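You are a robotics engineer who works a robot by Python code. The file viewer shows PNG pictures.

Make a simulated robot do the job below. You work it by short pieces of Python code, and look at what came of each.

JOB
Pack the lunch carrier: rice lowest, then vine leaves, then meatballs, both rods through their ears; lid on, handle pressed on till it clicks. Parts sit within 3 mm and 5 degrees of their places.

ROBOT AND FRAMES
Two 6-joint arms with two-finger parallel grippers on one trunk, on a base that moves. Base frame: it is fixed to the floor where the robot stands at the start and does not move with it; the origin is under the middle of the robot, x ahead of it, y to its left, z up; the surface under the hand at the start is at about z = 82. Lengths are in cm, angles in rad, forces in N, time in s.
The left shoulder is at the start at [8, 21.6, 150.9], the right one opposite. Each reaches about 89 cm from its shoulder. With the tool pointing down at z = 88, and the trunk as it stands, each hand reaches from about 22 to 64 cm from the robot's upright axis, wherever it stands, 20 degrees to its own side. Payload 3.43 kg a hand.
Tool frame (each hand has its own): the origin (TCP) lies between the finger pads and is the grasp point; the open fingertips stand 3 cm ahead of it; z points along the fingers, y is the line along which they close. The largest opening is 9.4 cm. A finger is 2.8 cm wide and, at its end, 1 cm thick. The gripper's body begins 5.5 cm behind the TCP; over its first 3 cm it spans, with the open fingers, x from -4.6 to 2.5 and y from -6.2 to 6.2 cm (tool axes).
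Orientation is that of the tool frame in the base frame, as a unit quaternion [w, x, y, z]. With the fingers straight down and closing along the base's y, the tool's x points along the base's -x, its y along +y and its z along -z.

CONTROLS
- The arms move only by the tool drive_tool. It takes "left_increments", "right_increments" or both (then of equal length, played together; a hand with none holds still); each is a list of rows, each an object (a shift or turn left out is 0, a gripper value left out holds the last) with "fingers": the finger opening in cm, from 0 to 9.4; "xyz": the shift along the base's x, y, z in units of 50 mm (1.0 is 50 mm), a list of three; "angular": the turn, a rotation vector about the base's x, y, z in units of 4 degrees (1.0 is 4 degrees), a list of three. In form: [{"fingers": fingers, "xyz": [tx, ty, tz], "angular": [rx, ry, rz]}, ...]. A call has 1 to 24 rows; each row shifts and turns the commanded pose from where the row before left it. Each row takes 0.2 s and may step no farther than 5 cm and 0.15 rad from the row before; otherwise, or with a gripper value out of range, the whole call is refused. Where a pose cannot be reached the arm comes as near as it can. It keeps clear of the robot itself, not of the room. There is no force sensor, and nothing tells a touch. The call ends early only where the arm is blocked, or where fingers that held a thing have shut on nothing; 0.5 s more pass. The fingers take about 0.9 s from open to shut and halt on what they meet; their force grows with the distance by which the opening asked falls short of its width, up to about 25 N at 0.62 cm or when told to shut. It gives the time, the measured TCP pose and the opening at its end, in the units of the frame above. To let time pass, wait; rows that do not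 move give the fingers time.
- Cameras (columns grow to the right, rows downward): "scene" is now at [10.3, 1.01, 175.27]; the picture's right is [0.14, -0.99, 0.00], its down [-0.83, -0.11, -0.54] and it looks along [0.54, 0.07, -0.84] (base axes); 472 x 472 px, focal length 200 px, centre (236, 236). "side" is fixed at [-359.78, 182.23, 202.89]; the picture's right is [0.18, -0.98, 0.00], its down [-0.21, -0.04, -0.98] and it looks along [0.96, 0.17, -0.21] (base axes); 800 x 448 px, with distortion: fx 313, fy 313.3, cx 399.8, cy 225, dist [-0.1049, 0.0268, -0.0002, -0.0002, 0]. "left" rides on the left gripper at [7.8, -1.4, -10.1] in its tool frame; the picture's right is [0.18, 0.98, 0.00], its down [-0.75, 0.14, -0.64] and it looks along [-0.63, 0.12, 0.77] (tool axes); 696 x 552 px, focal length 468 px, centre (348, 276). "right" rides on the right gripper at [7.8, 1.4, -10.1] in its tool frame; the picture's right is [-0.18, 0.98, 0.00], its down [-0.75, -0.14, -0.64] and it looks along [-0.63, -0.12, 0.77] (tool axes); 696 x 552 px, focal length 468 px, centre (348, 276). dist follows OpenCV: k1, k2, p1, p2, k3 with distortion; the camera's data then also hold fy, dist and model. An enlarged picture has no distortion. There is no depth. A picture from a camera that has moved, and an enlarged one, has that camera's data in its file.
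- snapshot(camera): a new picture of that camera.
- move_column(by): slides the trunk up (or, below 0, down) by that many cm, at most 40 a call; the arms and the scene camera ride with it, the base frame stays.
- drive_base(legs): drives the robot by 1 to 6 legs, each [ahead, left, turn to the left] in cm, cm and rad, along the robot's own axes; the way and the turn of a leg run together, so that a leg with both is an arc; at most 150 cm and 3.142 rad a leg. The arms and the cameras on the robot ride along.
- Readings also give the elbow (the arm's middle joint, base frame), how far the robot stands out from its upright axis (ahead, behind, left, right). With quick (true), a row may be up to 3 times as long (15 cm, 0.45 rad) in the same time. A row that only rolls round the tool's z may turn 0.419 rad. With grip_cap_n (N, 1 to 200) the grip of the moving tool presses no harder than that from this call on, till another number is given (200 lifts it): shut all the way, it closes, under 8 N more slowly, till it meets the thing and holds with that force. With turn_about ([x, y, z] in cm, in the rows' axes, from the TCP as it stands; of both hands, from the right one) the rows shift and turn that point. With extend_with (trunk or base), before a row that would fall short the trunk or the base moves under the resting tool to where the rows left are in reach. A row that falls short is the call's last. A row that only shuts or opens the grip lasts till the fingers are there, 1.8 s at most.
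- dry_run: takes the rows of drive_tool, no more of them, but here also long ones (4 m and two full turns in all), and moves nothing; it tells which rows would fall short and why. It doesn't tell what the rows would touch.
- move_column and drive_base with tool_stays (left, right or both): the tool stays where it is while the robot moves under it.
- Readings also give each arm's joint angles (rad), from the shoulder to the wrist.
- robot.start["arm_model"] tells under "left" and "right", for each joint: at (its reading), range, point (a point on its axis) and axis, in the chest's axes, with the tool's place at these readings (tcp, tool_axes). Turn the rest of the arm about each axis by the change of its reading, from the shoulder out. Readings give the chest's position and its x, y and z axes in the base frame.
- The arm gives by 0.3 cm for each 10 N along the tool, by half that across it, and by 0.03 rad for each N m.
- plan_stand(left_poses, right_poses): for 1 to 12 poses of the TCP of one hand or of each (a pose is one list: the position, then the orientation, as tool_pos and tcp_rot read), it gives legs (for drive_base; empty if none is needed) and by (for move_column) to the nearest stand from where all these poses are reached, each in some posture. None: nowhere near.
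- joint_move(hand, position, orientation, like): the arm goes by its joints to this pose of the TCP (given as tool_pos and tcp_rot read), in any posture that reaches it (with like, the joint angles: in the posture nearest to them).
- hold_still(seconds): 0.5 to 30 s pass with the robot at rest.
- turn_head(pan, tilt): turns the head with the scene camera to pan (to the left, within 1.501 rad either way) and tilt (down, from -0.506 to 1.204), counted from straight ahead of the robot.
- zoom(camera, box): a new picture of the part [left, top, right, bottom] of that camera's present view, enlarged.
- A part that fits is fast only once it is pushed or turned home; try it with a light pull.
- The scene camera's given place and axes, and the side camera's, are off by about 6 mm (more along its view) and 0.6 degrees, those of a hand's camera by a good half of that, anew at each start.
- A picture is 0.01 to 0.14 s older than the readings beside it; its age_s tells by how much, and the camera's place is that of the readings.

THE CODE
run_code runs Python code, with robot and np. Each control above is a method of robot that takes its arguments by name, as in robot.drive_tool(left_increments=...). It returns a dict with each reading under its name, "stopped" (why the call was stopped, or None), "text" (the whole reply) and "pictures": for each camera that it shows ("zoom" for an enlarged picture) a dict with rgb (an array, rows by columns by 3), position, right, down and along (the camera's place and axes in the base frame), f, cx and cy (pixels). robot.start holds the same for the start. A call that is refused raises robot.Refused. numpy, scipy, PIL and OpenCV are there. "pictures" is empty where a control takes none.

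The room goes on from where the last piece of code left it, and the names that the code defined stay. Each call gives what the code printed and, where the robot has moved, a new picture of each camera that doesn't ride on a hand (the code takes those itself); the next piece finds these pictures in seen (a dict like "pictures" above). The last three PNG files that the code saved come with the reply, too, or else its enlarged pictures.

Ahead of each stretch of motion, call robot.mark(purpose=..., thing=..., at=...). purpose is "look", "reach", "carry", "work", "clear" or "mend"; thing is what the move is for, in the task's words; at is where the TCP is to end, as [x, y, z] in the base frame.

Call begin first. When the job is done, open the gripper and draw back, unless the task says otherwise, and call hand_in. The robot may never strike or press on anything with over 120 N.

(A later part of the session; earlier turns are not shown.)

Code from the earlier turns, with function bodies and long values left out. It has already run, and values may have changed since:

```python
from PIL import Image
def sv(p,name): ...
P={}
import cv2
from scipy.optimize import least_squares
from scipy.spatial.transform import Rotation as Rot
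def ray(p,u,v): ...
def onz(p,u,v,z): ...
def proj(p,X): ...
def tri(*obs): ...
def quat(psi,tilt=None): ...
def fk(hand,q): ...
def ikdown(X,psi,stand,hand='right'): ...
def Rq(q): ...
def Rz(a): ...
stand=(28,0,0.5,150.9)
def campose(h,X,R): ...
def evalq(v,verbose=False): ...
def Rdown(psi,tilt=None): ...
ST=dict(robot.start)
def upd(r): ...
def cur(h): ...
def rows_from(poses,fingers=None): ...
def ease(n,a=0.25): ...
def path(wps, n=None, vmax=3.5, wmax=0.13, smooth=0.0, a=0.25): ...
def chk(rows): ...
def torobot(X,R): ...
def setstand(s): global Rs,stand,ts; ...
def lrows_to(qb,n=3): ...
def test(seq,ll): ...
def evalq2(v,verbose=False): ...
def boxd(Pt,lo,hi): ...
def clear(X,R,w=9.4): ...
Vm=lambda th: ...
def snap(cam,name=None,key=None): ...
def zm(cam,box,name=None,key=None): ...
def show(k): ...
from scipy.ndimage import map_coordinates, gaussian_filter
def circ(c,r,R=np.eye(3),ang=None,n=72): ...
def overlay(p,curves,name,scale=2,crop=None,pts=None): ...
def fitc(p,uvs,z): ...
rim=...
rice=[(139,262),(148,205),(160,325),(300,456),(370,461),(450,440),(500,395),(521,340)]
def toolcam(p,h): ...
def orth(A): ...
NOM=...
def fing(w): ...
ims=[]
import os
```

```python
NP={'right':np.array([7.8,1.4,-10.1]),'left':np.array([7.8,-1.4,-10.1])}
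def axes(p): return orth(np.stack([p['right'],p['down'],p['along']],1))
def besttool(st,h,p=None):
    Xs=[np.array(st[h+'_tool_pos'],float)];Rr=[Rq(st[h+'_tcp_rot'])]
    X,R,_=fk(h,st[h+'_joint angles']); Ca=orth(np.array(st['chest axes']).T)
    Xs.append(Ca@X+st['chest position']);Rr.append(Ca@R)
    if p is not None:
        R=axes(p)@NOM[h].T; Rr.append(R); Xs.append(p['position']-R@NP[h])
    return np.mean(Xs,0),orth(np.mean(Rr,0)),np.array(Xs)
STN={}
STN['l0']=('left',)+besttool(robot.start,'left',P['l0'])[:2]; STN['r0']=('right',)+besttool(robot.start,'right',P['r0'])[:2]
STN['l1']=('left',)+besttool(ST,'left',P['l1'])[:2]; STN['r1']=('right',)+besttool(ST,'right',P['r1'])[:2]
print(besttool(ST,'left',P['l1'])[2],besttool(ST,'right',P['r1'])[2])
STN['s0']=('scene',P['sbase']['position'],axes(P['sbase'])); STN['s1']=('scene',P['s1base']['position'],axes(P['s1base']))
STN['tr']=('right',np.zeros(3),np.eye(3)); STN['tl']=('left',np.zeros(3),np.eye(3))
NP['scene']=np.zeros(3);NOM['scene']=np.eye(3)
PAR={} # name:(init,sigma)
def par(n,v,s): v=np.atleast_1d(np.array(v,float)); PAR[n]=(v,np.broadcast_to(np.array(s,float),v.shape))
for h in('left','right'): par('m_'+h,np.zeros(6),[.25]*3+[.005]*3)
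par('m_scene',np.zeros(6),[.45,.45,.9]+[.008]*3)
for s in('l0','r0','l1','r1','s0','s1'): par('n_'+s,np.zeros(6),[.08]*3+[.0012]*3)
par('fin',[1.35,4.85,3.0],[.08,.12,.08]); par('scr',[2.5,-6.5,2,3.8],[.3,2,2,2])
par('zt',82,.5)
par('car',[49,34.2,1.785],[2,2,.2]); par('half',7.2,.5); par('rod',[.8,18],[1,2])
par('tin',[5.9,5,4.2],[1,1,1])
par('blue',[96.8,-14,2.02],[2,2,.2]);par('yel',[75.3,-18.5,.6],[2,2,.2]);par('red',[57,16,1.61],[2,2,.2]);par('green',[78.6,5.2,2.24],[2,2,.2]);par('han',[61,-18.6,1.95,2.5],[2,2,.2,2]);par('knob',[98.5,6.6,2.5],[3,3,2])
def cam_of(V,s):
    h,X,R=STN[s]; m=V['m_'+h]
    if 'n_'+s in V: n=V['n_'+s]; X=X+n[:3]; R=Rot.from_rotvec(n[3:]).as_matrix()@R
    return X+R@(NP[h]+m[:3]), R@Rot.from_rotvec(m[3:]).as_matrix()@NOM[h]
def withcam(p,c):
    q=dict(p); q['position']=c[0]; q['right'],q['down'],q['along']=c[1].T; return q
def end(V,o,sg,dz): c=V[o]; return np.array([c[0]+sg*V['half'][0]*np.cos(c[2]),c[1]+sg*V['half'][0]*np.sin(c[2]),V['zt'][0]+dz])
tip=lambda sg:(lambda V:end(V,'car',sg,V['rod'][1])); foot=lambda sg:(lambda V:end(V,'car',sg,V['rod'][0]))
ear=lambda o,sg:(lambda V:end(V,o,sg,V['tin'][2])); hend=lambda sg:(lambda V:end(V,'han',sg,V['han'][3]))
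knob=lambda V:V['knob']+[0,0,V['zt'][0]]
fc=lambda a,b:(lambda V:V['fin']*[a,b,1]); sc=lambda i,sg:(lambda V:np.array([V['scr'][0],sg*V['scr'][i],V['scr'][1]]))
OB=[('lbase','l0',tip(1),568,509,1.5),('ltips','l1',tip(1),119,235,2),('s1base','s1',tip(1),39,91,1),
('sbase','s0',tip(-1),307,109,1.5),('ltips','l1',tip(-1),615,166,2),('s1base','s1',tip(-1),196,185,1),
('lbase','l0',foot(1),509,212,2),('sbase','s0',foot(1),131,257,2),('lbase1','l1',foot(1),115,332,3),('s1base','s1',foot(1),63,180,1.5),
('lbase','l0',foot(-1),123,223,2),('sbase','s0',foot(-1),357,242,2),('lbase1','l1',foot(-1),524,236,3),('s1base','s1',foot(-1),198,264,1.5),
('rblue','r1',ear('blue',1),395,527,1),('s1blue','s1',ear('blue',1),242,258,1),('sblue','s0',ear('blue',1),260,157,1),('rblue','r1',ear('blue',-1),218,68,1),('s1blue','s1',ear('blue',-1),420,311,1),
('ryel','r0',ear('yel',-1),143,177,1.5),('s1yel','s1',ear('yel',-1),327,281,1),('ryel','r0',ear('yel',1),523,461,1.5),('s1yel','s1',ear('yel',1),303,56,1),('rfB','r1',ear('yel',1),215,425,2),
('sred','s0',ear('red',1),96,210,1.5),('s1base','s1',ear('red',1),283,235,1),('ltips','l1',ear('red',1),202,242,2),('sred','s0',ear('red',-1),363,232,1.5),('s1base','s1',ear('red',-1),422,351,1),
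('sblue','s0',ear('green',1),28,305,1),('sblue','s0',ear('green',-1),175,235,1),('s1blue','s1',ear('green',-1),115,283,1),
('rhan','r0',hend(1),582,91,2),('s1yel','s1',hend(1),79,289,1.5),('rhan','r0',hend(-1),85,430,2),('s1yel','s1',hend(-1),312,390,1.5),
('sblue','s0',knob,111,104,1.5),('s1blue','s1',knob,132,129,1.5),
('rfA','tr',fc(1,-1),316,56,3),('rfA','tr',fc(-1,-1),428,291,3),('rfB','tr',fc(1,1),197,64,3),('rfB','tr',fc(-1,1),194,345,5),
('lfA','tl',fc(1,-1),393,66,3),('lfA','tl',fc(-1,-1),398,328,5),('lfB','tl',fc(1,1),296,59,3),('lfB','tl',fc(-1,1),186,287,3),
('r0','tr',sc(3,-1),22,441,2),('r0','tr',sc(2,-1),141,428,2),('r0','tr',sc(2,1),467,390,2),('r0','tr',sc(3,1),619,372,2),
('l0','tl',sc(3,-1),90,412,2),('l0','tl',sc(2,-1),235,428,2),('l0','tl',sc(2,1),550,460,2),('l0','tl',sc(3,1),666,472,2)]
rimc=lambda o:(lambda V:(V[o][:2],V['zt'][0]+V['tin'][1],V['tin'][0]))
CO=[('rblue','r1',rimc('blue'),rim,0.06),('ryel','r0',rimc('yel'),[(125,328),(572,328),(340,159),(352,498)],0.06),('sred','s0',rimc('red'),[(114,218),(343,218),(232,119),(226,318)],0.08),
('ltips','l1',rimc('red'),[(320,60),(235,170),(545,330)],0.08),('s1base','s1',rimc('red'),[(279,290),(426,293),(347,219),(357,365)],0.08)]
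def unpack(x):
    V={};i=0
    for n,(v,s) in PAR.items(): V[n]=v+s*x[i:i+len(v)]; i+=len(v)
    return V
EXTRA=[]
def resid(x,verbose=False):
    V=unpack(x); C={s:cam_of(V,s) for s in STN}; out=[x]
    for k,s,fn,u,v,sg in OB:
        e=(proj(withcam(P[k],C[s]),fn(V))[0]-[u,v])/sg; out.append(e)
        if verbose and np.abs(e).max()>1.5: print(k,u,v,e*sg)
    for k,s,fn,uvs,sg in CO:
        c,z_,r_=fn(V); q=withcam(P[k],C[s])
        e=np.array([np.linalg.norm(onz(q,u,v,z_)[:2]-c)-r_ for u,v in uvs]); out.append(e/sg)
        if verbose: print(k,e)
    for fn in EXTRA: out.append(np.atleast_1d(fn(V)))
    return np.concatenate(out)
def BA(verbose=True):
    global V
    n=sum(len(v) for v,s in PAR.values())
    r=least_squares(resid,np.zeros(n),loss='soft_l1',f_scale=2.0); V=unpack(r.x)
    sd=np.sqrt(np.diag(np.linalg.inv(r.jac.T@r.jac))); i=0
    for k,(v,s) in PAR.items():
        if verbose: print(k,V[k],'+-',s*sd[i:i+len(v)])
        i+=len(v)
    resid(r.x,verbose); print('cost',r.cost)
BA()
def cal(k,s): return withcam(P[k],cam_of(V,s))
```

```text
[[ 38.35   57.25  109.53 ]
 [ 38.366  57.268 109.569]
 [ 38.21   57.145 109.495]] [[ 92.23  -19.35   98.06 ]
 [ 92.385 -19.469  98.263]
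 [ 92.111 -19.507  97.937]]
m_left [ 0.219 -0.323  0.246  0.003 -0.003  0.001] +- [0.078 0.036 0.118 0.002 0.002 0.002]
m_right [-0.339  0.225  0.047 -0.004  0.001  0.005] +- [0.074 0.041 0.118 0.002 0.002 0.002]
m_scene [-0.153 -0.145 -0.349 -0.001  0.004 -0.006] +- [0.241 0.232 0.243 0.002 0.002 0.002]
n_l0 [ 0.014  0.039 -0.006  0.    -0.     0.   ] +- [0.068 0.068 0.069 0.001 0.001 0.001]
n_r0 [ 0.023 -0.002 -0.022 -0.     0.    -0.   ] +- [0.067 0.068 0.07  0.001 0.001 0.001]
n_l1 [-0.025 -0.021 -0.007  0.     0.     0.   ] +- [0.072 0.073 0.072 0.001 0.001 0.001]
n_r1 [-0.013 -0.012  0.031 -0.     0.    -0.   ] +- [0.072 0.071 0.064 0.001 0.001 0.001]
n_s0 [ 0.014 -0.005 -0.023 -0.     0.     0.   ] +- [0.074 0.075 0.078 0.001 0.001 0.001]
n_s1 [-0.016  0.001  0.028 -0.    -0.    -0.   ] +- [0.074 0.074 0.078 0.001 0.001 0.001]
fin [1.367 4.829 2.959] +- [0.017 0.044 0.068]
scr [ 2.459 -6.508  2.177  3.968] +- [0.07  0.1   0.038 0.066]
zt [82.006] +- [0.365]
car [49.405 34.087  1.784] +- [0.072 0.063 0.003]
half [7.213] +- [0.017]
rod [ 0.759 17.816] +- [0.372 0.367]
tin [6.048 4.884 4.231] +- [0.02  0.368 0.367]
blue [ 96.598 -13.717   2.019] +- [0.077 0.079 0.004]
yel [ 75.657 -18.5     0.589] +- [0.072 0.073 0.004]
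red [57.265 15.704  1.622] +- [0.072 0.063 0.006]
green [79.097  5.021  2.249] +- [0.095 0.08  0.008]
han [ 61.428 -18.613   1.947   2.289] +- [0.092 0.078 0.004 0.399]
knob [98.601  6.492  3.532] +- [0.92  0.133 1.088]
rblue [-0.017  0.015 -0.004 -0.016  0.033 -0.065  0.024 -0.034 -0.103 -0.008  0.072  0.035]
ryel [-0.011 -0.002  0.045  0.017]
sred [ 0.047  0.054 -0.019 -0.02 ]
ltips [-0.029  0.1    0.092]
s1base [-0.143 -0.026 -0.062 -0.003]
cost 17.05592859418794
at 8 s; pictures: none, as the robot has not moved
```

```python
q=cal('rblue','r1')
for z_ in (83.5,84,84.5): print('rice',z_,fitc(q,rice,z_))
for z_ in (81.7,82,82.3): print('bottom',z_,fitc(q,[(205,114),(270,82),(320,78),(400,96),(470,146),(515,212),(531,270)],z_))
print('inner',fitc(q,[(102,290),(270,137),(525,340),(340,510),(126,385)],86.89))
CMD={'right':(STN['r1'][1]+V['n_r1'][:3],STN['r1'][2])}
def yawof(R): return np.degrees(np.arctan2(R[1,1],R[0,1]))%360-90
print(CMD['right'][0],yawof(CMD['right'][1]),CMD['right'][1][:,2])
def go(wps,fingers=None,dry=False,**kw):
    ps=path([CMD['right']]+[(np.array(X,float),R) for X,R in wps],**kw)
    rows=rows_from(ps,fingers); print('rows',chk(rows))
    d=robot.dry_run(right_increments=rows)['text']
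    if dry or 'every row' not in d:
        print(d); 
        if not dry: raise RuntimeError('not in reach')
        return ps
    r=upd(robot.drive_tool(right_increments=rows)); CMD['right']=ps[-1]
    rep(r); return r
def rep(r):
    X,R,Xs=besttool(ST,'right')
    print('t',r['t'],'stopped',r['stopped'],'cmd',CMD['right'][0],'read-cmd',Xs[0]-CMD['right'][0],'fk-cmd',Xs[1]-CMD['right'][0],'rot err deg',np.degrees(Rot.from_matrix(R@CMD['right'][1].T).as_rotvec()),'w',r['right_width'],'q',r['right_joint angles'],'chest',r['chest position'])
def grip(w,**kw):
    r=upd(robot.drive_tool(right_increments=[{'fingers':w}],**kw)); rep(r); return r
def grasp_of(c,z,rad=5.85): return np.array([c[0]-rad*np.sin(c[2]),c[1]+rad*np.cos(c[2]),z]),Rdown(np.degrees(c[2]))
G,RG=grasp_of(V['blue'],87.6); print(G)
robot.mark(purpose='reach',thing='rice tin',at=G.tolist())
go([(G+[0,0,5.5],RG),(G,RG)],fingers=3.0,vmax=1.5,smooth=1.5)
snap('right','a.png','r2'); STN['r2']=('right',)+CMD['right']
```

```text
rice 83.5 (array([ 96.593, -13.213]), np.float64(5.899), 0.094)
rice 84 (array([ 96.541, -13.489]), np.float64(5.78), 0.092)
rice 84.5 (array([ 96.488, -13.766]), np.float64(5.66), 0.09)
bottom 81.7 (array([ 96.717, -13.3  ]), np.float64(6.173), 0.022)
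bottom 82 (array([ 96.686, -13.453]), np.float64(6.103), 0.021)
bottom 82.3 (array([ 96.656, -13.607]), np.float64(6.033), 0.021)
inner (array([ 96.585, -13.695]), np.float64(5.777), 0.015)
[ 92.229 -19.454  98.118] 115.87008586075865 [ 0.002 -0.002 -1.   ]
[ 91.325 -16.25   87.6  ]
rows (11, np.float64(1.39), np.float64(0.001))
t 10.3 stopped None cmd [ 91.325 -16.25   87.6  ] read-cmd [ 0.165 -0.01   0.53 ] fk-cmd [0.045 0.023 0.48 ] rot err deg [ 0.085 -0.376  0.215] w 3.03 q [0.634, 0.522, 0.0, 0.75, 0.002, -1.267, -2.019] chest [21.3, -3.93, 150.83]
at 10 s; pictures: scene, side, a.png
```

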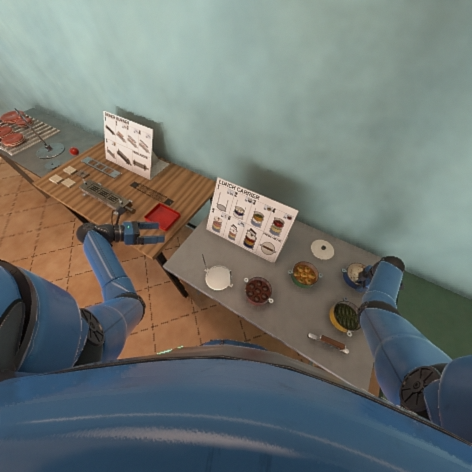

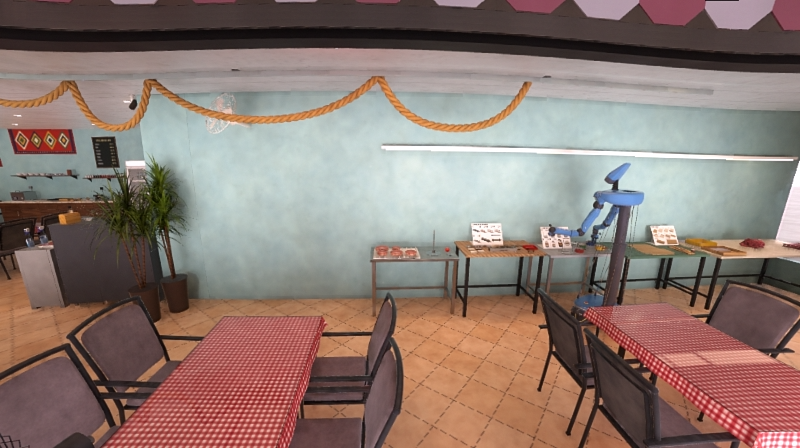

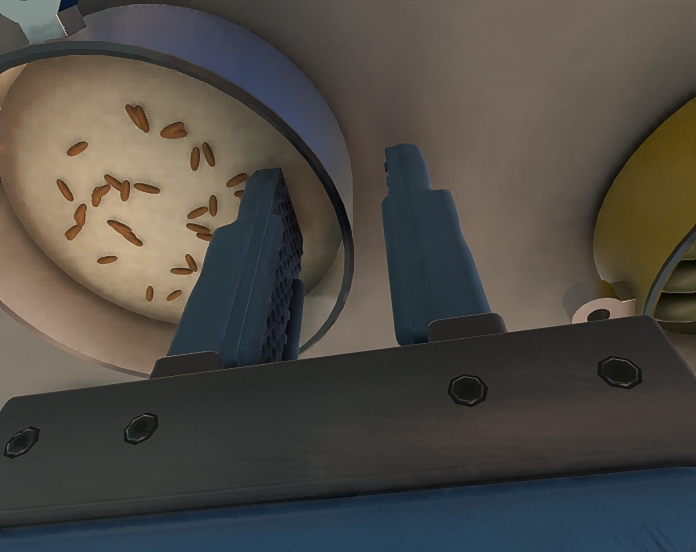

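```python
def tcam(p,h='right'): return withcam(p,cam_of(V,'tr' if h=='right' else 'tl'))
def edge_pts(p,A,B,k,pol=0,thr=4,valid=None):
    # A model points, B points displaced toward the 'outside'; pol=+1: brighter toward B
    im=gaussian_filter(p['rgb'].astype(float),(0.8,0.8,0))
    a=proj(p,A); b=proj(p,B); t=np.gradient(a,axis=0); t/=np.linalg.norm(t,axis=1)[:,None]
    n=np.stack([-t[:,1],t[:,0]],1); n*=np.sign(((b-a)*n).sum(1))[:,None]
    s=np.arange(-k,k+.01,.25); H,W=im.shape[:2]; out=[]
    for i in range(len(a)):
        L=a[i]+s[:,None]*n[i]
        if L.min()<1 or L[:,0].max()>W-1 or L[:,1].max()>H-1: continue
        if valid is not None and not valid(a[i]): continue
        v=np.stack([map_coordinates(im[...,c],[L[:,1]-.5,L[:,0]-.5],order=1) for c in range(3)],1)
        d=gaussian_filter(np.gradient(v,.25,axis=0),(2,0)); m=np.linalg.norm(d,axis=1)/1.73 if pol==0 else pol*d.mean(1)
        j=m.argmax()
        if m[j]>thr and 1<j<len(s)-2: out.append((i,L[j],n[i]))
    return out
def fitpose(views,feats,X,R,ks=(10,4,2.5),prior=(1,.1),verbose=True):
    # views: list of (pic,valid); feats(pic,X,R)-> list of (A,B,pol,weight) in object frame
    X0,R0=X.copy(),R.copy(); x=np.zeros(6); sig=np.r_[np.broadcast_to(prior[0],3),np.broadcast_to(prior[1],3)]
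    for k in ks:
        M=[]
        for p,valid in views:
            for A,B,pol,w in feats(p,X,R):
                e=edge_pts(p,A@R.T+X,B@R.T+X,k*max(1,p['f']/700),pol,valid=valid,thr=2.5)
                if e: M.append((p,A[[i for i,_,_ in e]],np.array([l for _,l,_ in e]),np.array([n for _,_,n in e]),w/max(1,p['f']/700)))
        def f(x):
            Rr=Rot.from_rotvec(x[3:]).as_matrix()@R0
            return np.concatenate([w*((proj(p,A@Rr.T+X0+x[:3])-L)*n).sum(1) for p,A,L,n,w in M]+[x/sig])
        r=least_squares(f,x,loss='cauchy',f_scale=max(.6,k/5)); x=r.x
        X=X0+x[:3]; R=Rot.from_rotvec(x[3:]).as_matrix()@R0
    if verbose: print('n',[len(m[1]) for m in M],'med',np.median(np.abs(r.fun)).round(2))
    return X,R,M
RI,RO,HALF,EDZ,ER,HR=5.78,6.05,7.213,0.65,0.9,0.39
def tinfeats(p,X,R):
    c=R.T@(p['position']-X); a=np.degrees(np.arctan2(c[1],c[0])); h=np.degrees(np.arccos(min(1,5.9/np.hypot(*c[:2]))))
    F=[(circ([0,0,0],RI,ang=(a-h+3,a+h-3),n=50),circ([0,0,0],RI-.1,ang=(a-h+3,a+h-3),n=50),1,1),
       (circ([0,0,0],RO,ang=(a+h+3,a+357-h),n=90),circ([0,0,0],RO+.1,ang=(a+h+3,a+357-h),n=90),1,1)]
    for sg in(1,-1):
        e=[sg*HALF,0,-EDZ]; an=(-115,115) if sg>0 else (65,295)
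        if sg*c[0]>0: an=(-135,135) if sg>0 else (45,315)
        F+=[(circ(e,ER,ang=an,n=50),circ(e,ER-.1,ang=an,n=50),1,1),(circ(e,HR,n=30),circ(e,HR+.1,n=30),1,1)]
    return F
def tincurves(X,R): return [c@R.T+X for c in (circ([0,0,0],RI,n=120),circ([0,0,0],RO,n=120),np.r_[circ([HALF,0,-EDZ],ER,n=30),circ([-HALF,0,-EDZ],ER,n=30)],np.r_[circ([HALF,0,-EDZ],HR,n=16),circ([-HALF,0,-EDZ],HR,n=16)])]
def validR(p,w):
    # p in tool frame: hide fingers and body
    polys=[]
    for sg in(1,-1):
        pts=np.array([[x,sg*y,z] for x in(-1.6,1.6) for y,z in((w/2-.1,3.1),(w/2+1.1,3.1),(w/2+1.8,0.8),(w/2+1.8,-5.5),(w/2-.1,-5.5))])
        polys.append(cv2.convexHull(proj(p,pts).astype(np.float32)))
    polys.append(cv2.convexHull(proj(p,np.array([[x,y,z] for x in(2.65,-4) for y in(-6.2,6.2) for z in(-5.3,-9)])).astype(np.float32)))
    return lambda a: all(cv2.pointPolygonTest(q,(float(a[0]),float(a[1])),False)<0 for q in polys)
Xc,Rc=CMD['right']; Xb=np.array([*V['blue'][:2],86.89]); Rb=Rz(V['blue'][2])
p=tcam(P['r2'])
X,R,M=fitpose([(p,validR(p,3))],tinfeats,Rc.T@(Xb-Xc)+[0,0,.5],Rc.T@Rb,prior=(.5,.01))
print(X,Rc.T@(Xb-Xc),np.degrees(Rot.from_matrix(R@(Rc.T@Rb).T).as_rotvec()))
overlay(p,tincurves(X,R),'a.png',pts=np.concatenate([m[2] for m in M]))
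print(ST['chest axes'],ST['robot x, y, heading'],ST['left_tool_pos'])
```

```text
n [50, 15, 4] med 0.22
[ 0.024 -5.755  1.175] [ 0.   -5.85  0.71] [-0.519 -0.155  0.219]
[[0.8028, 0.5963, 0.0018], [-0.5963, 0.8028, -0.0017], [-0.0024, 0.0003, 1.0]] [21.54, -3.86, 0.639] [38.28, 57.35, 109.43]
at 10 s; pictures: a.png
```

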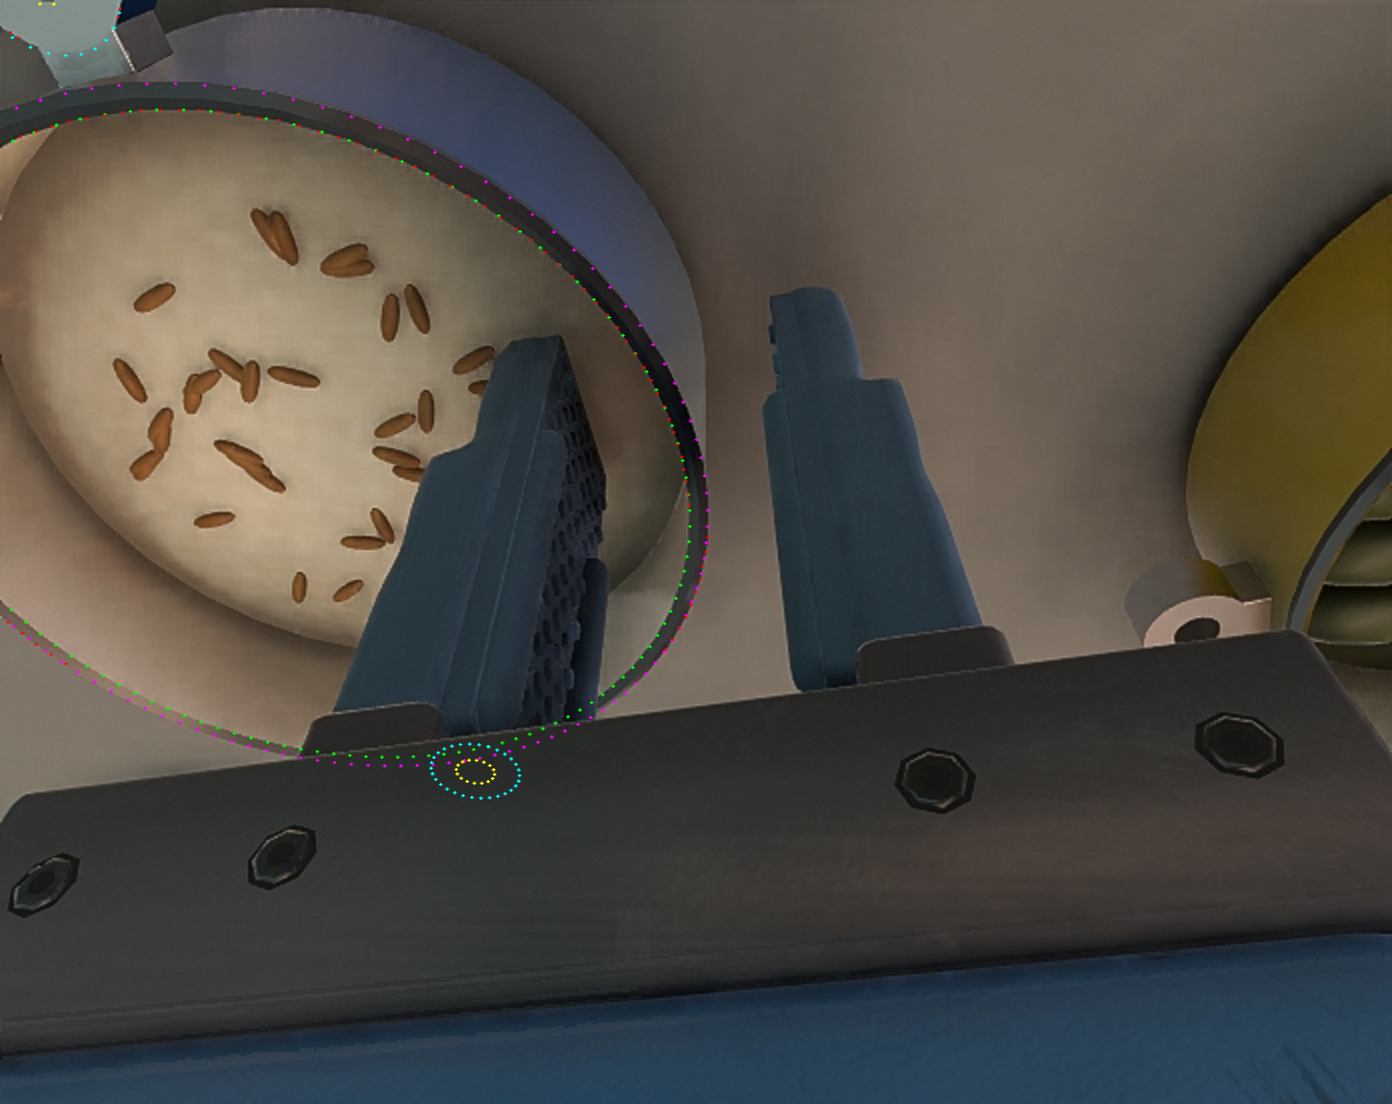

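```python
del STN['r2']
go([(G+[0,0,0.62],RG)],fingers=2.0,n=2)
p=tcam(snap('right',None,'r2'))
Xc,Rc=CMD['right']
X,R,M=fitpose([(p,validR(p,2))],tinfeats,Rc.T@(Xb-Xc),Rc.T@Rb,prior=(.5,.01))
print(X,Rc.T@(Xb-Xc),np.degrees(Rot.from_matrix(R@(Rc.T@Rb).T).as_rotvec()))
overlay(p,tincurves(X,R),'a.png',scale=1)
```

```text
rows (2, np.float64(0.31), np.float64(0.0))
t 11.5 stopped None cmd [ 91.325 -16.25   88.22 ] read-cmd [ 0.095 -0.07  -0.12 ] fk-cmd [ 0.139 -0.021 -0.109] rot err deg [0.227 0.338 0.262] w 1.95 q [0.635, 0.515, 0.0, 0.771, 0.002, -1.292, -2.019] chest [21.82, -3.93, 150.79]
n [50, 17, 6] med 0.19
[-0.012 -5.559  1.163] [ 0.   -5.85  1.33] [0.106 0.164 0.952]
at 12 s; pictures: scene, side, a.png
```

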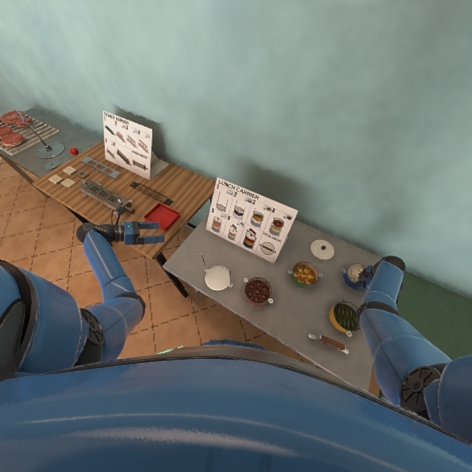

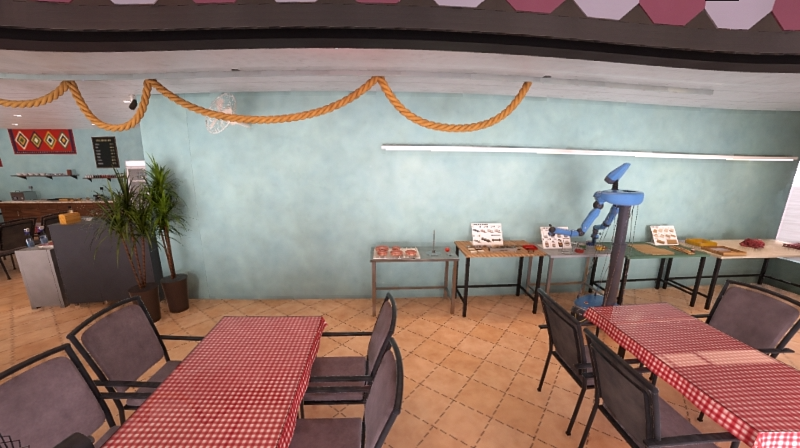

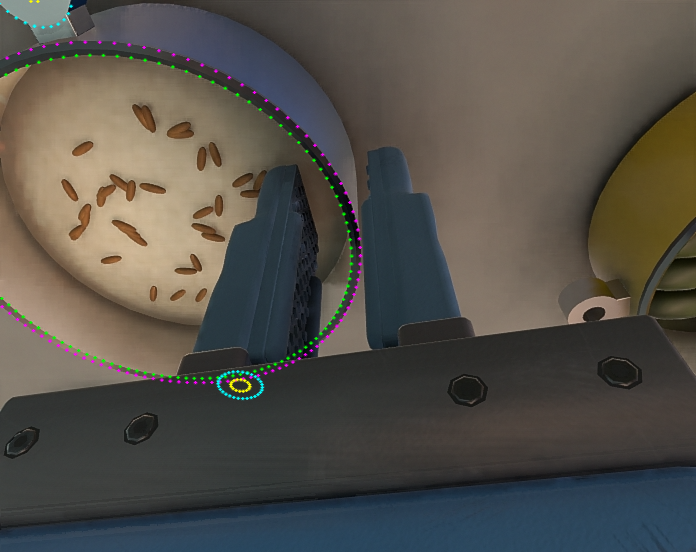

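```python
grip(0)
def inhand(key,X=None,R=None,name='a.png',w=.4,prior=(.5,.05),ks=(14,6,3,2.5)):
    p=tcam(snap('right',None,key))
    if X is None: X=np.array([0,-5.85,1.2]); R=Rdown(0).T
    X,R,M=fitpose([(p,validR(p,w))],tinfeats,X,R,prior=prior,ks=ks)
    print('tin in tool',X,'rot(tool axes)',np.degrees(Rot.from_matrix(R@Rdown(0)).as_rotvec()))
    overlay(p,tincurves(X,R),name,scale=1,pts=np.concatenate([m[2] for m in M]))
    return X,R
Xt,Rt=inhand('r3')
```

```text
t 12.5 stopped None cmd [ 91.325 -16.25   88.22 ] read-cmd [ 0.125 -0.04  -0.14 ] fk-cmd [ 0.231  0.017 -0.081] rot err deg [0.221 0.198 0.361] w 0.36 q [0.635, 0.517, 0.0, 0.768, 0.003, -1.288, -2.021] chest [21.79, -3.91, 150.79]
n [34, 4, 4, 1] med 0.19
tin in tool [ 0.002 -5.796  1.14 ] rot(tool axes) [0.011 0.249 0.543]
at 13 s; pictures: scene, side, a.png
```

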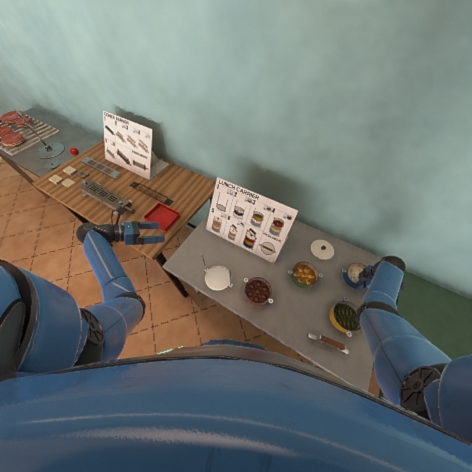

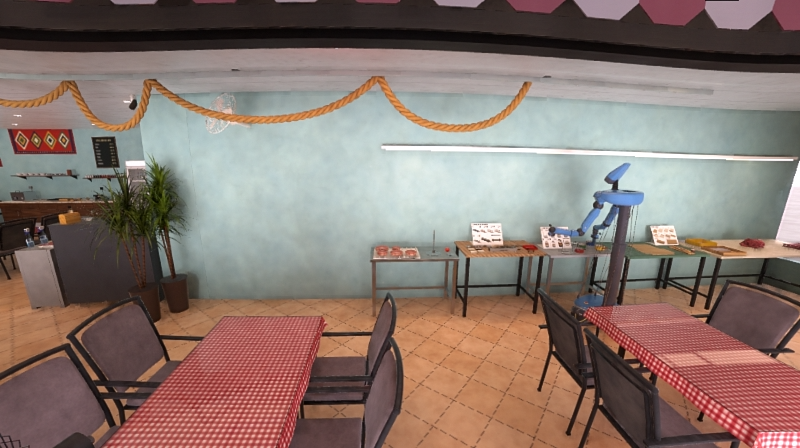

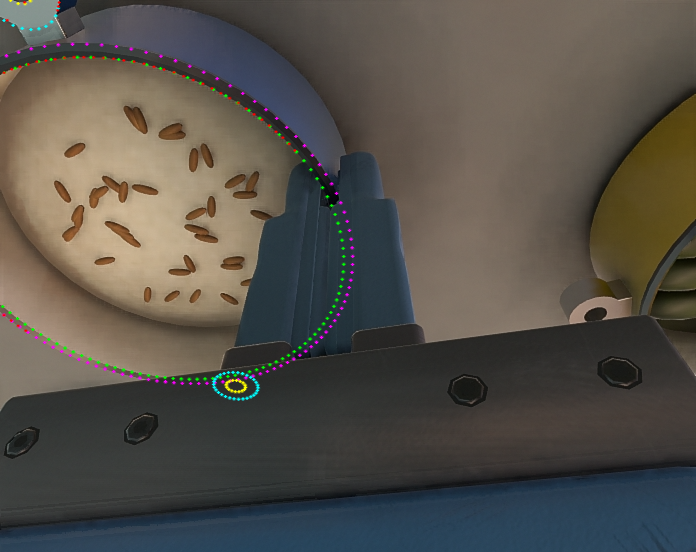

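```python
GC,RC=grasp_of(V['car'],88.5,5.8); print(GC)
robot.mark(purpose='carry',thing='rice tin',at=GC.tolist())
go([(G+[0,0,6],RG),(G+[-1.5,2,11],RG)],vmax=1.8,smooth=1.5,a=0.35)
Xt,Rt=inhand('r4',Xt,Rt)
zm('side',[570,215,640,260],'b.png')
```

```text
[43.736 32.859 88.5  ]
rows (10, np.float64(1.68), np.float64(0.0))
t 15.1 stopped None cmd [ 89.825 -14.25   98.6  ] read-cmd [ 0.155 -0.04  -0.08 ] fk-cmd [ 0.12  -0.014 -0.174] rot err deg [-0.186  0.184  0.188] w 0.36 q [0.592, 0.384, 0.0, 1.314, -0.003, -1.702, -1.976] chest [21.86, -3.92, 150.79]
n [34, 1, 3] med 0.17
tin in tool [ 0.018 -5.804  0.951] rot(tool axes) [ 1.316 -1.29   0.845]
at 15 s; pictures: scene, side, a.png, b.png
```

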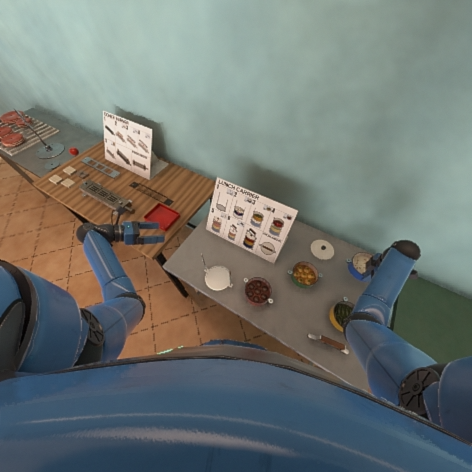

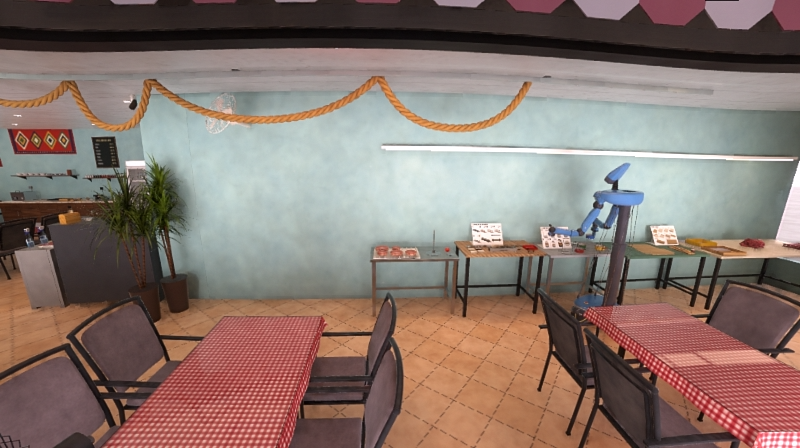

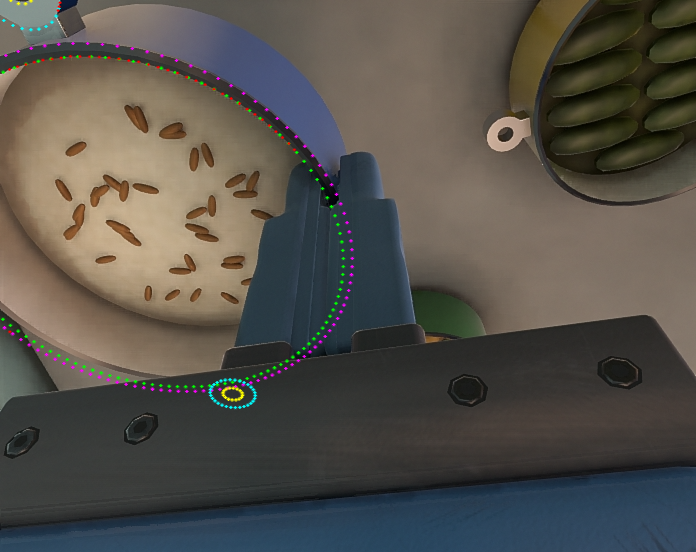

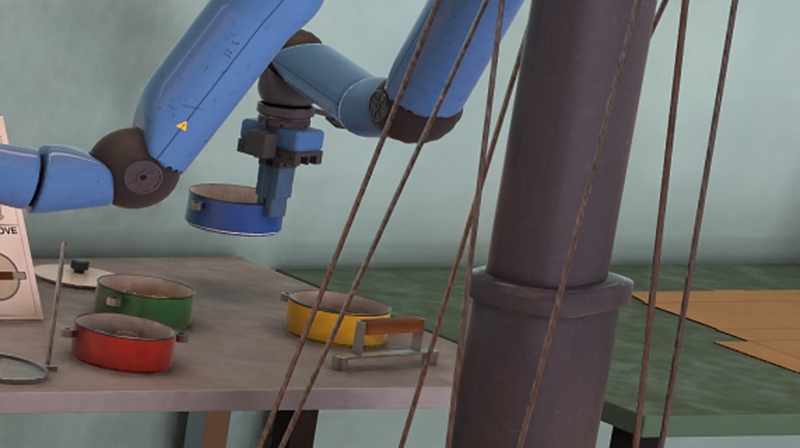

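```python
def tinfeats(p,X,R):
    c=R.T@(p['position']-X); a=np.degrees(np.arctan2(c[1],c[0])); h=np.degrees(np.arccos(min(1,5.9/np.hypot(*c[:2]))))
    F=[(circ([0,0,0],RI,ang=(a-h+3,a+h-3),n=50),circ([0,0,0],RI-.1,ang=(a-h+3,a+h-3),n=50),0,1),
       (circ([0,0,0],RO,ang=(a+h+3,a+357-h),n=110),circ([0,0,0],RO+.1,ang=(a+h+3,a+357-h),n=110),0,1)]
    for sg in(1,-1):
        e=[sg*HALF,0,-EDZ]; an=(-80,80) if sg>0 else (100,260)
        if sg*c[0]>0: an=(-140,140) if sg>0 else (40,320)
        F+=[(circ(e,ER,ang=an,n=60),circ(e,ER-.1,ang=an,n=60),0,1),(circ(e,HR,n=40),circ(e,HR+.1,n=40),1,1)]
    return F
pc=V['car'][2]; tv=np.array([np.cos(pc),np.sin(pc),0]); nv=np.array([np.sin(pc),-np.cos(pc),0]); zv=np.array([0,0,1.])
PH=GC+10*nv-6*tv; PH[2]=107
go([(np.array([68,10,105.5]),Rdown(107)),(PH,RC)],vmax=4,smooth=6,a=0.35)
snap('right','a.png','r5'); STN['r5']=('right',)+besttool(ST,'right',P['r5'])[:2]
snap('left','b.png','l5')
zm('scene',[195,235,290,330],'c.png','s5')
```

```text
rows (22, np.float64(3.96), np.float64(0.018))
right hand would fall short: row 13 (row 13: joint 5 at its end (1 is at the shoulder); short by 2.0 cm and 0.017 rad; another posture of the arm reaches the last pose; with extend_with the robot looks for a place from which the rows are in reach)
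Traceback (most recent call last):
  File "code26", line 13, in <module>
    go([(np.array([68,10,105.5]),Rdown(107)),(PH,RC)],vmax=4,smooth=6,a=0.35)
    ~~^^^^^^^^^^^^^^^^^^^^^^^^^^^^^^^^^^^^^^^^^^^^^^^^^^^^^^^^^^^^^^^^^^^^^^^
  File "code21", line 15, in go
    if not dry: raise RuntimeError('not in reach')
                ^^^^^^^^^^^^^^^^^^^^^^^^^^^^^^^^^^
RuntimeError: not in reach
at 15 s; pictures: scene, side
```

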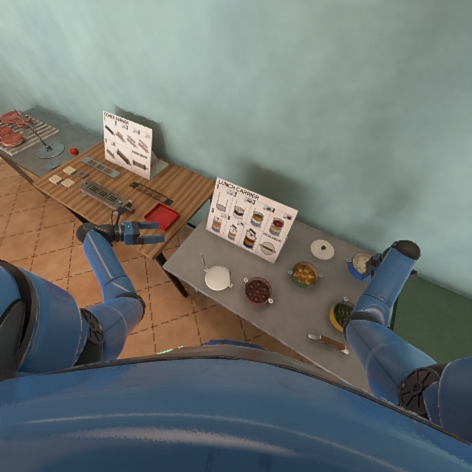

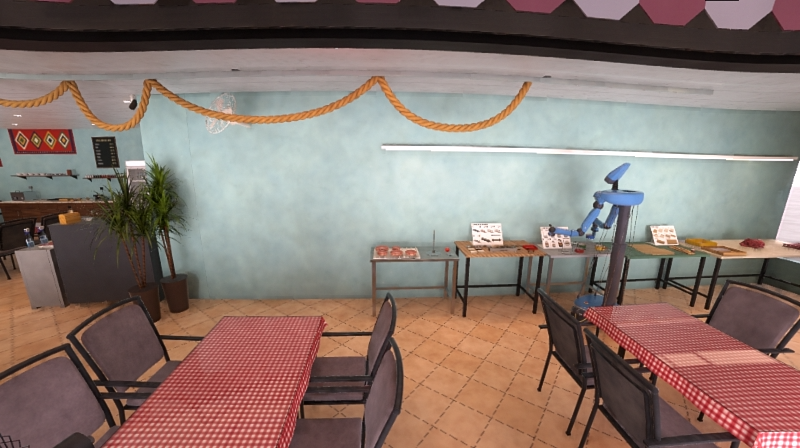

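```python
setstand((21.7,-3.95,0.639,150.85))
PH=GC+10*nv-5*tv; PH[2]=106.6
ps=go([(np.array([67,15,102]),Rdown(106)),(PH,RC)],vmax=4,smooth=6,a=0.35,dry=True)
print(min(ikdown(X,yawof(R),stand)[0][5] for X,R in ps))
go([(np.array([67,15,102]),Rdown(106)),(PH,RC)],vmax=4,smooth=6,a=0.35)
snap('right','a.png','r5'); STN['r5']=('right',)+besttool(ST,'right',P['r5'])[:2]
snap('left','b.png','l5')
zm('scene',[195,235,290,330],'c.png','s5')
```

```text
rows (23, np.float64(3.83), np.float64(0.017))
every row is in reach
-1.9478287261539726
rows (23, np.float64(3.83), np.float64(0.017))
t 20.7 stopped None cmd [ 54.568  30.09  106.6  ] read-cmd [ 0.222  0.05  -0.05 ] fk-cmd [ 0.101  0.092 -0.045] rot err deg [-0.239  0.195 -0.089] w 0.36 q [-0.648, 0.405, 0.0, 1.534, 0.002, -1.943, -0.496] chest [21.85, -3.86, 150.92]
at 21 s; pictures: scene, side, a.png, b.png, c.png
```

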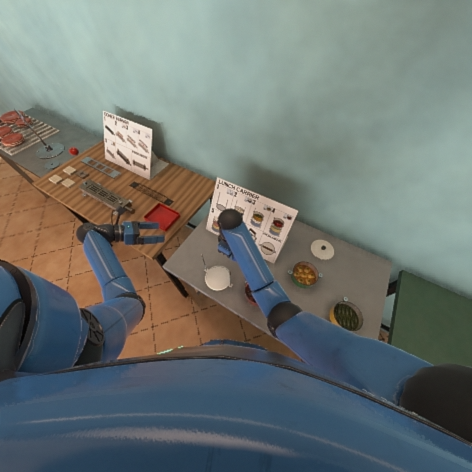

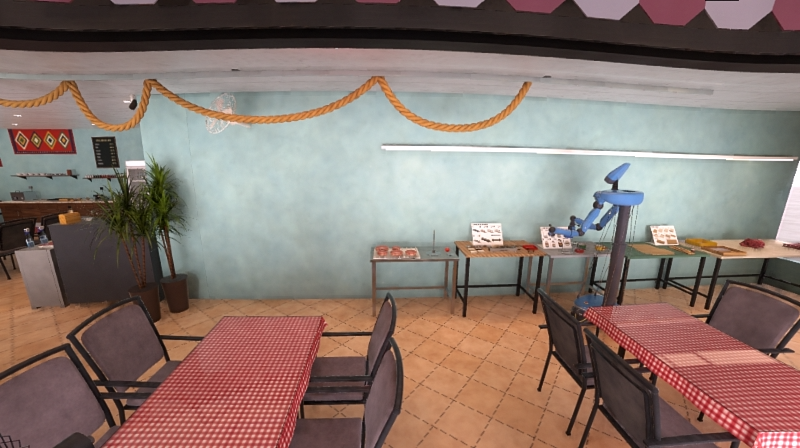

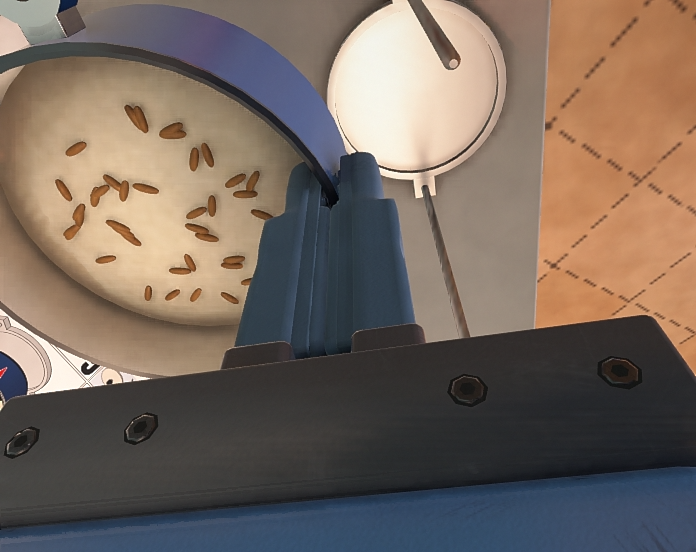

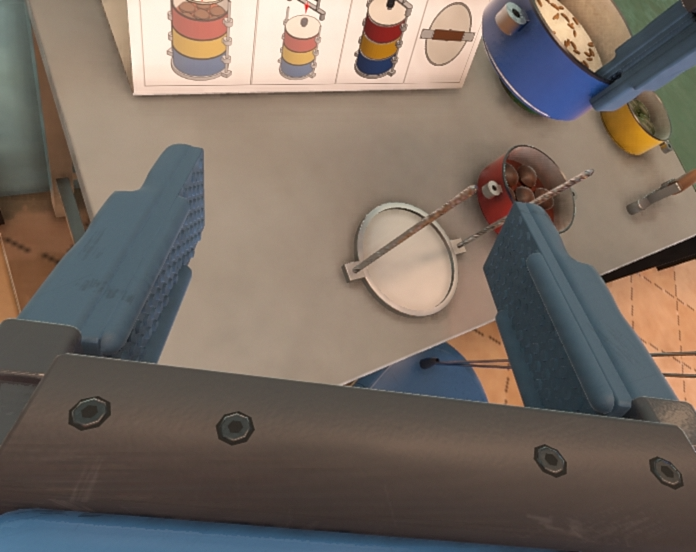

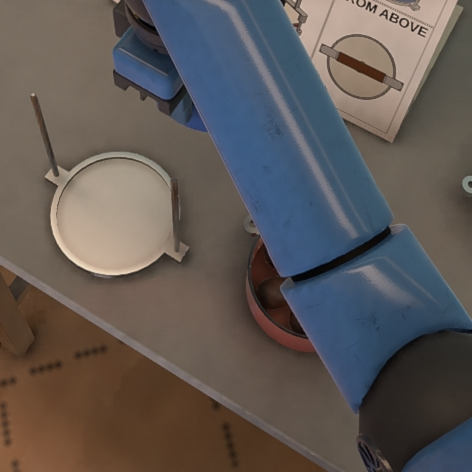

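```python
zm('right',[320,0,600,222],None,'r5z')
q=cal('r5z','r5')
rodc=lambda sg:np.linspace(foot(sg)(V),tip(sg)(V),12)
overlay(q,[rodc(1),rodc(-1)],'b.png',scale=2)
print(proj(q,tip(-1)(V)),proj(q,foot(1)(V)))
Xt,Rt=inhand('r5',np.array([0,-5.8,1.2]),Rdown(0).T,prior=(.3,.02),ks=(7,4,2.5))
zm('left',[460,0,696,200],'c.png','l5z')
print(STN['r5'])
```

```text
[[334.938 154.243]] [[261.267 464.849]]
n [30, 13, 6] med 0.24
tin in tool [ 0.085 -5.486  0.794] rot(tool axes) [-1.606  1.453  0.807]
('right', array([ 54.73 ,  30.186, 106.507]), array([[ 0.21 , -0.978, -0.003],
       [-0.978, -0.21 , -0.004],
       [ 0.003,  0.004, -1.   ]]))
at 21 s; pictures: b.png, a.png, c.png
```

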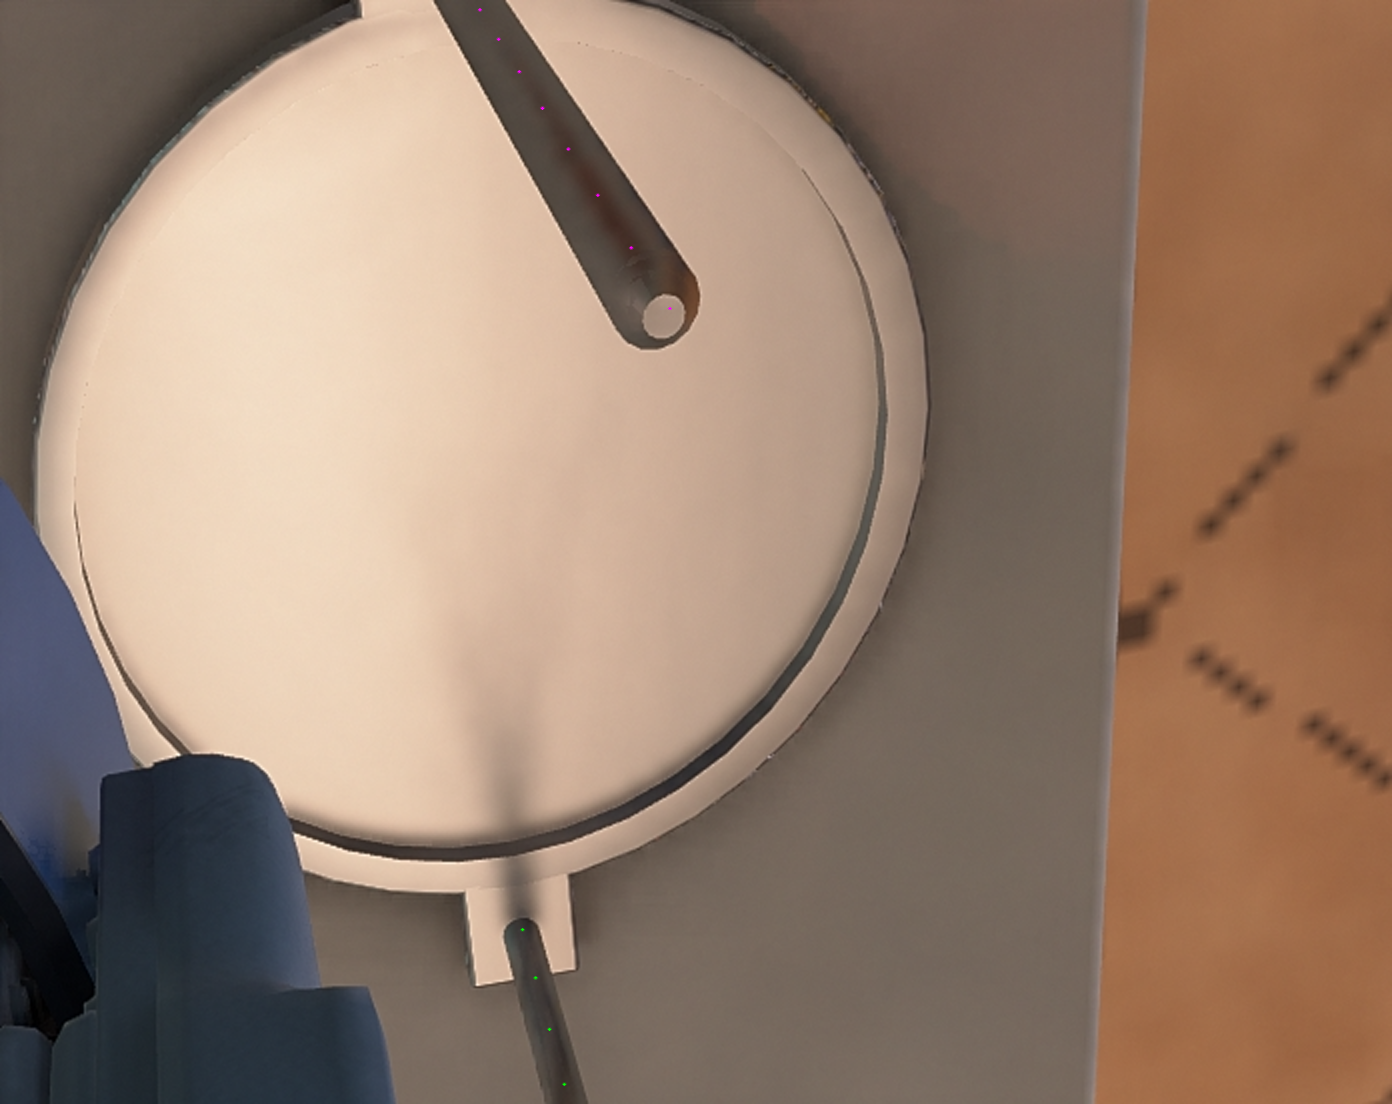

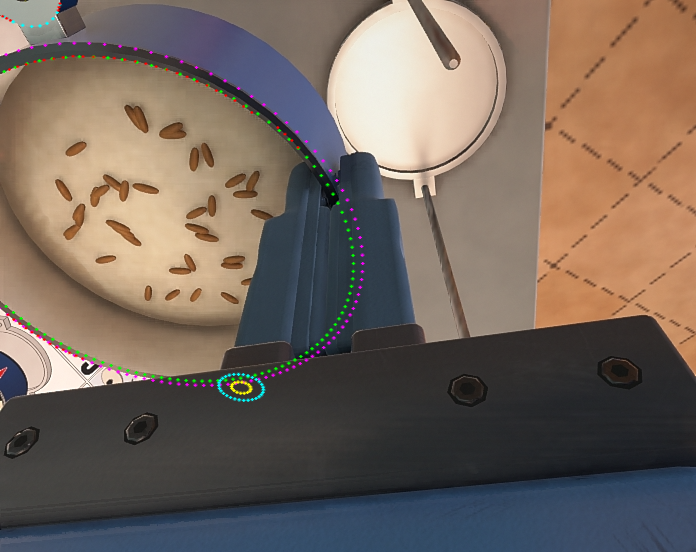

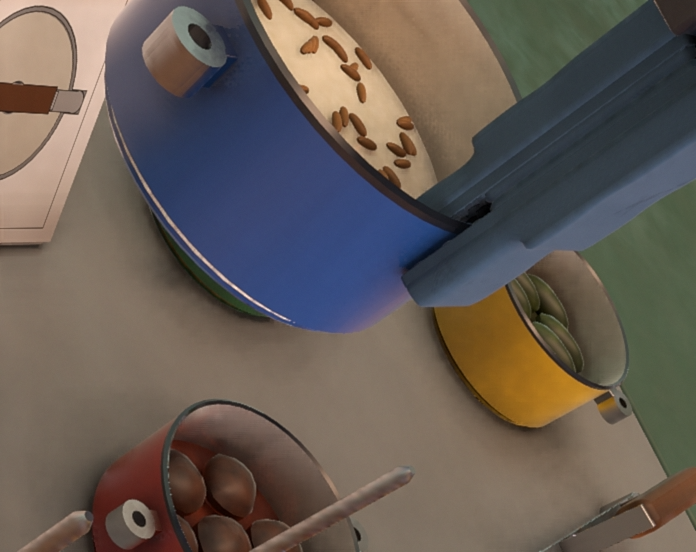

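```python
Xt,Rt=inhand('r5',np.array([0,-5.8,1.22]),Rot.from_rotvec([-.005,0,0]).as_matrix()@Rdown(0).T,prior=([.05,.01,.02],[.003,.002,.02]),ks=(7,4,2.5))
Xh,Rh=STN['r5'][1:]
STN['l5']=('left',)+besttool(ST,'left',P['l5'])[:2]; print(STN['l5'][1],STN['l1'][1])
q=cal('l5z','l5')
Xw,Rw=Xh+Rh@Xt,Rh@Rt
overlay(q,tincurves(Xw,Rw)+[rodc(1),rodc(-1)],'b.png',scale=2)
print(proj(q,Xw+Rw@[HALF,0,-EDZ]),proj(q,tip(1)(V)),proj(q,tip(-1)(V)))
print(Xw,np.degrees(Rot.from_matrix(Rw).as_euler('ZYX')),np.degrees(pc))
print(onz(cal('r5z','r5'),332,158.3,99.82),tip(-1)(V))
```

```text
n [34, 14, 6] med 0.19
tin in tool [-0.003 -5.822  1.218] rot(tool axes) [-0.345  0.019  0.426]
[ 38.531  57.351 109.38 ] [ 38.309  57.221 109.531]
[[204.132  32.345]] [[ 92.114 518.907]] [[415.531 472.345]]
[ 60.418  31.404 105.266] [101.679   0.218   0.577] 102.22296666225134
[50.963 27.091 99.82 ] [50.932 27.038 99.822]
at 21 s; pictures: a.png, b.png
```

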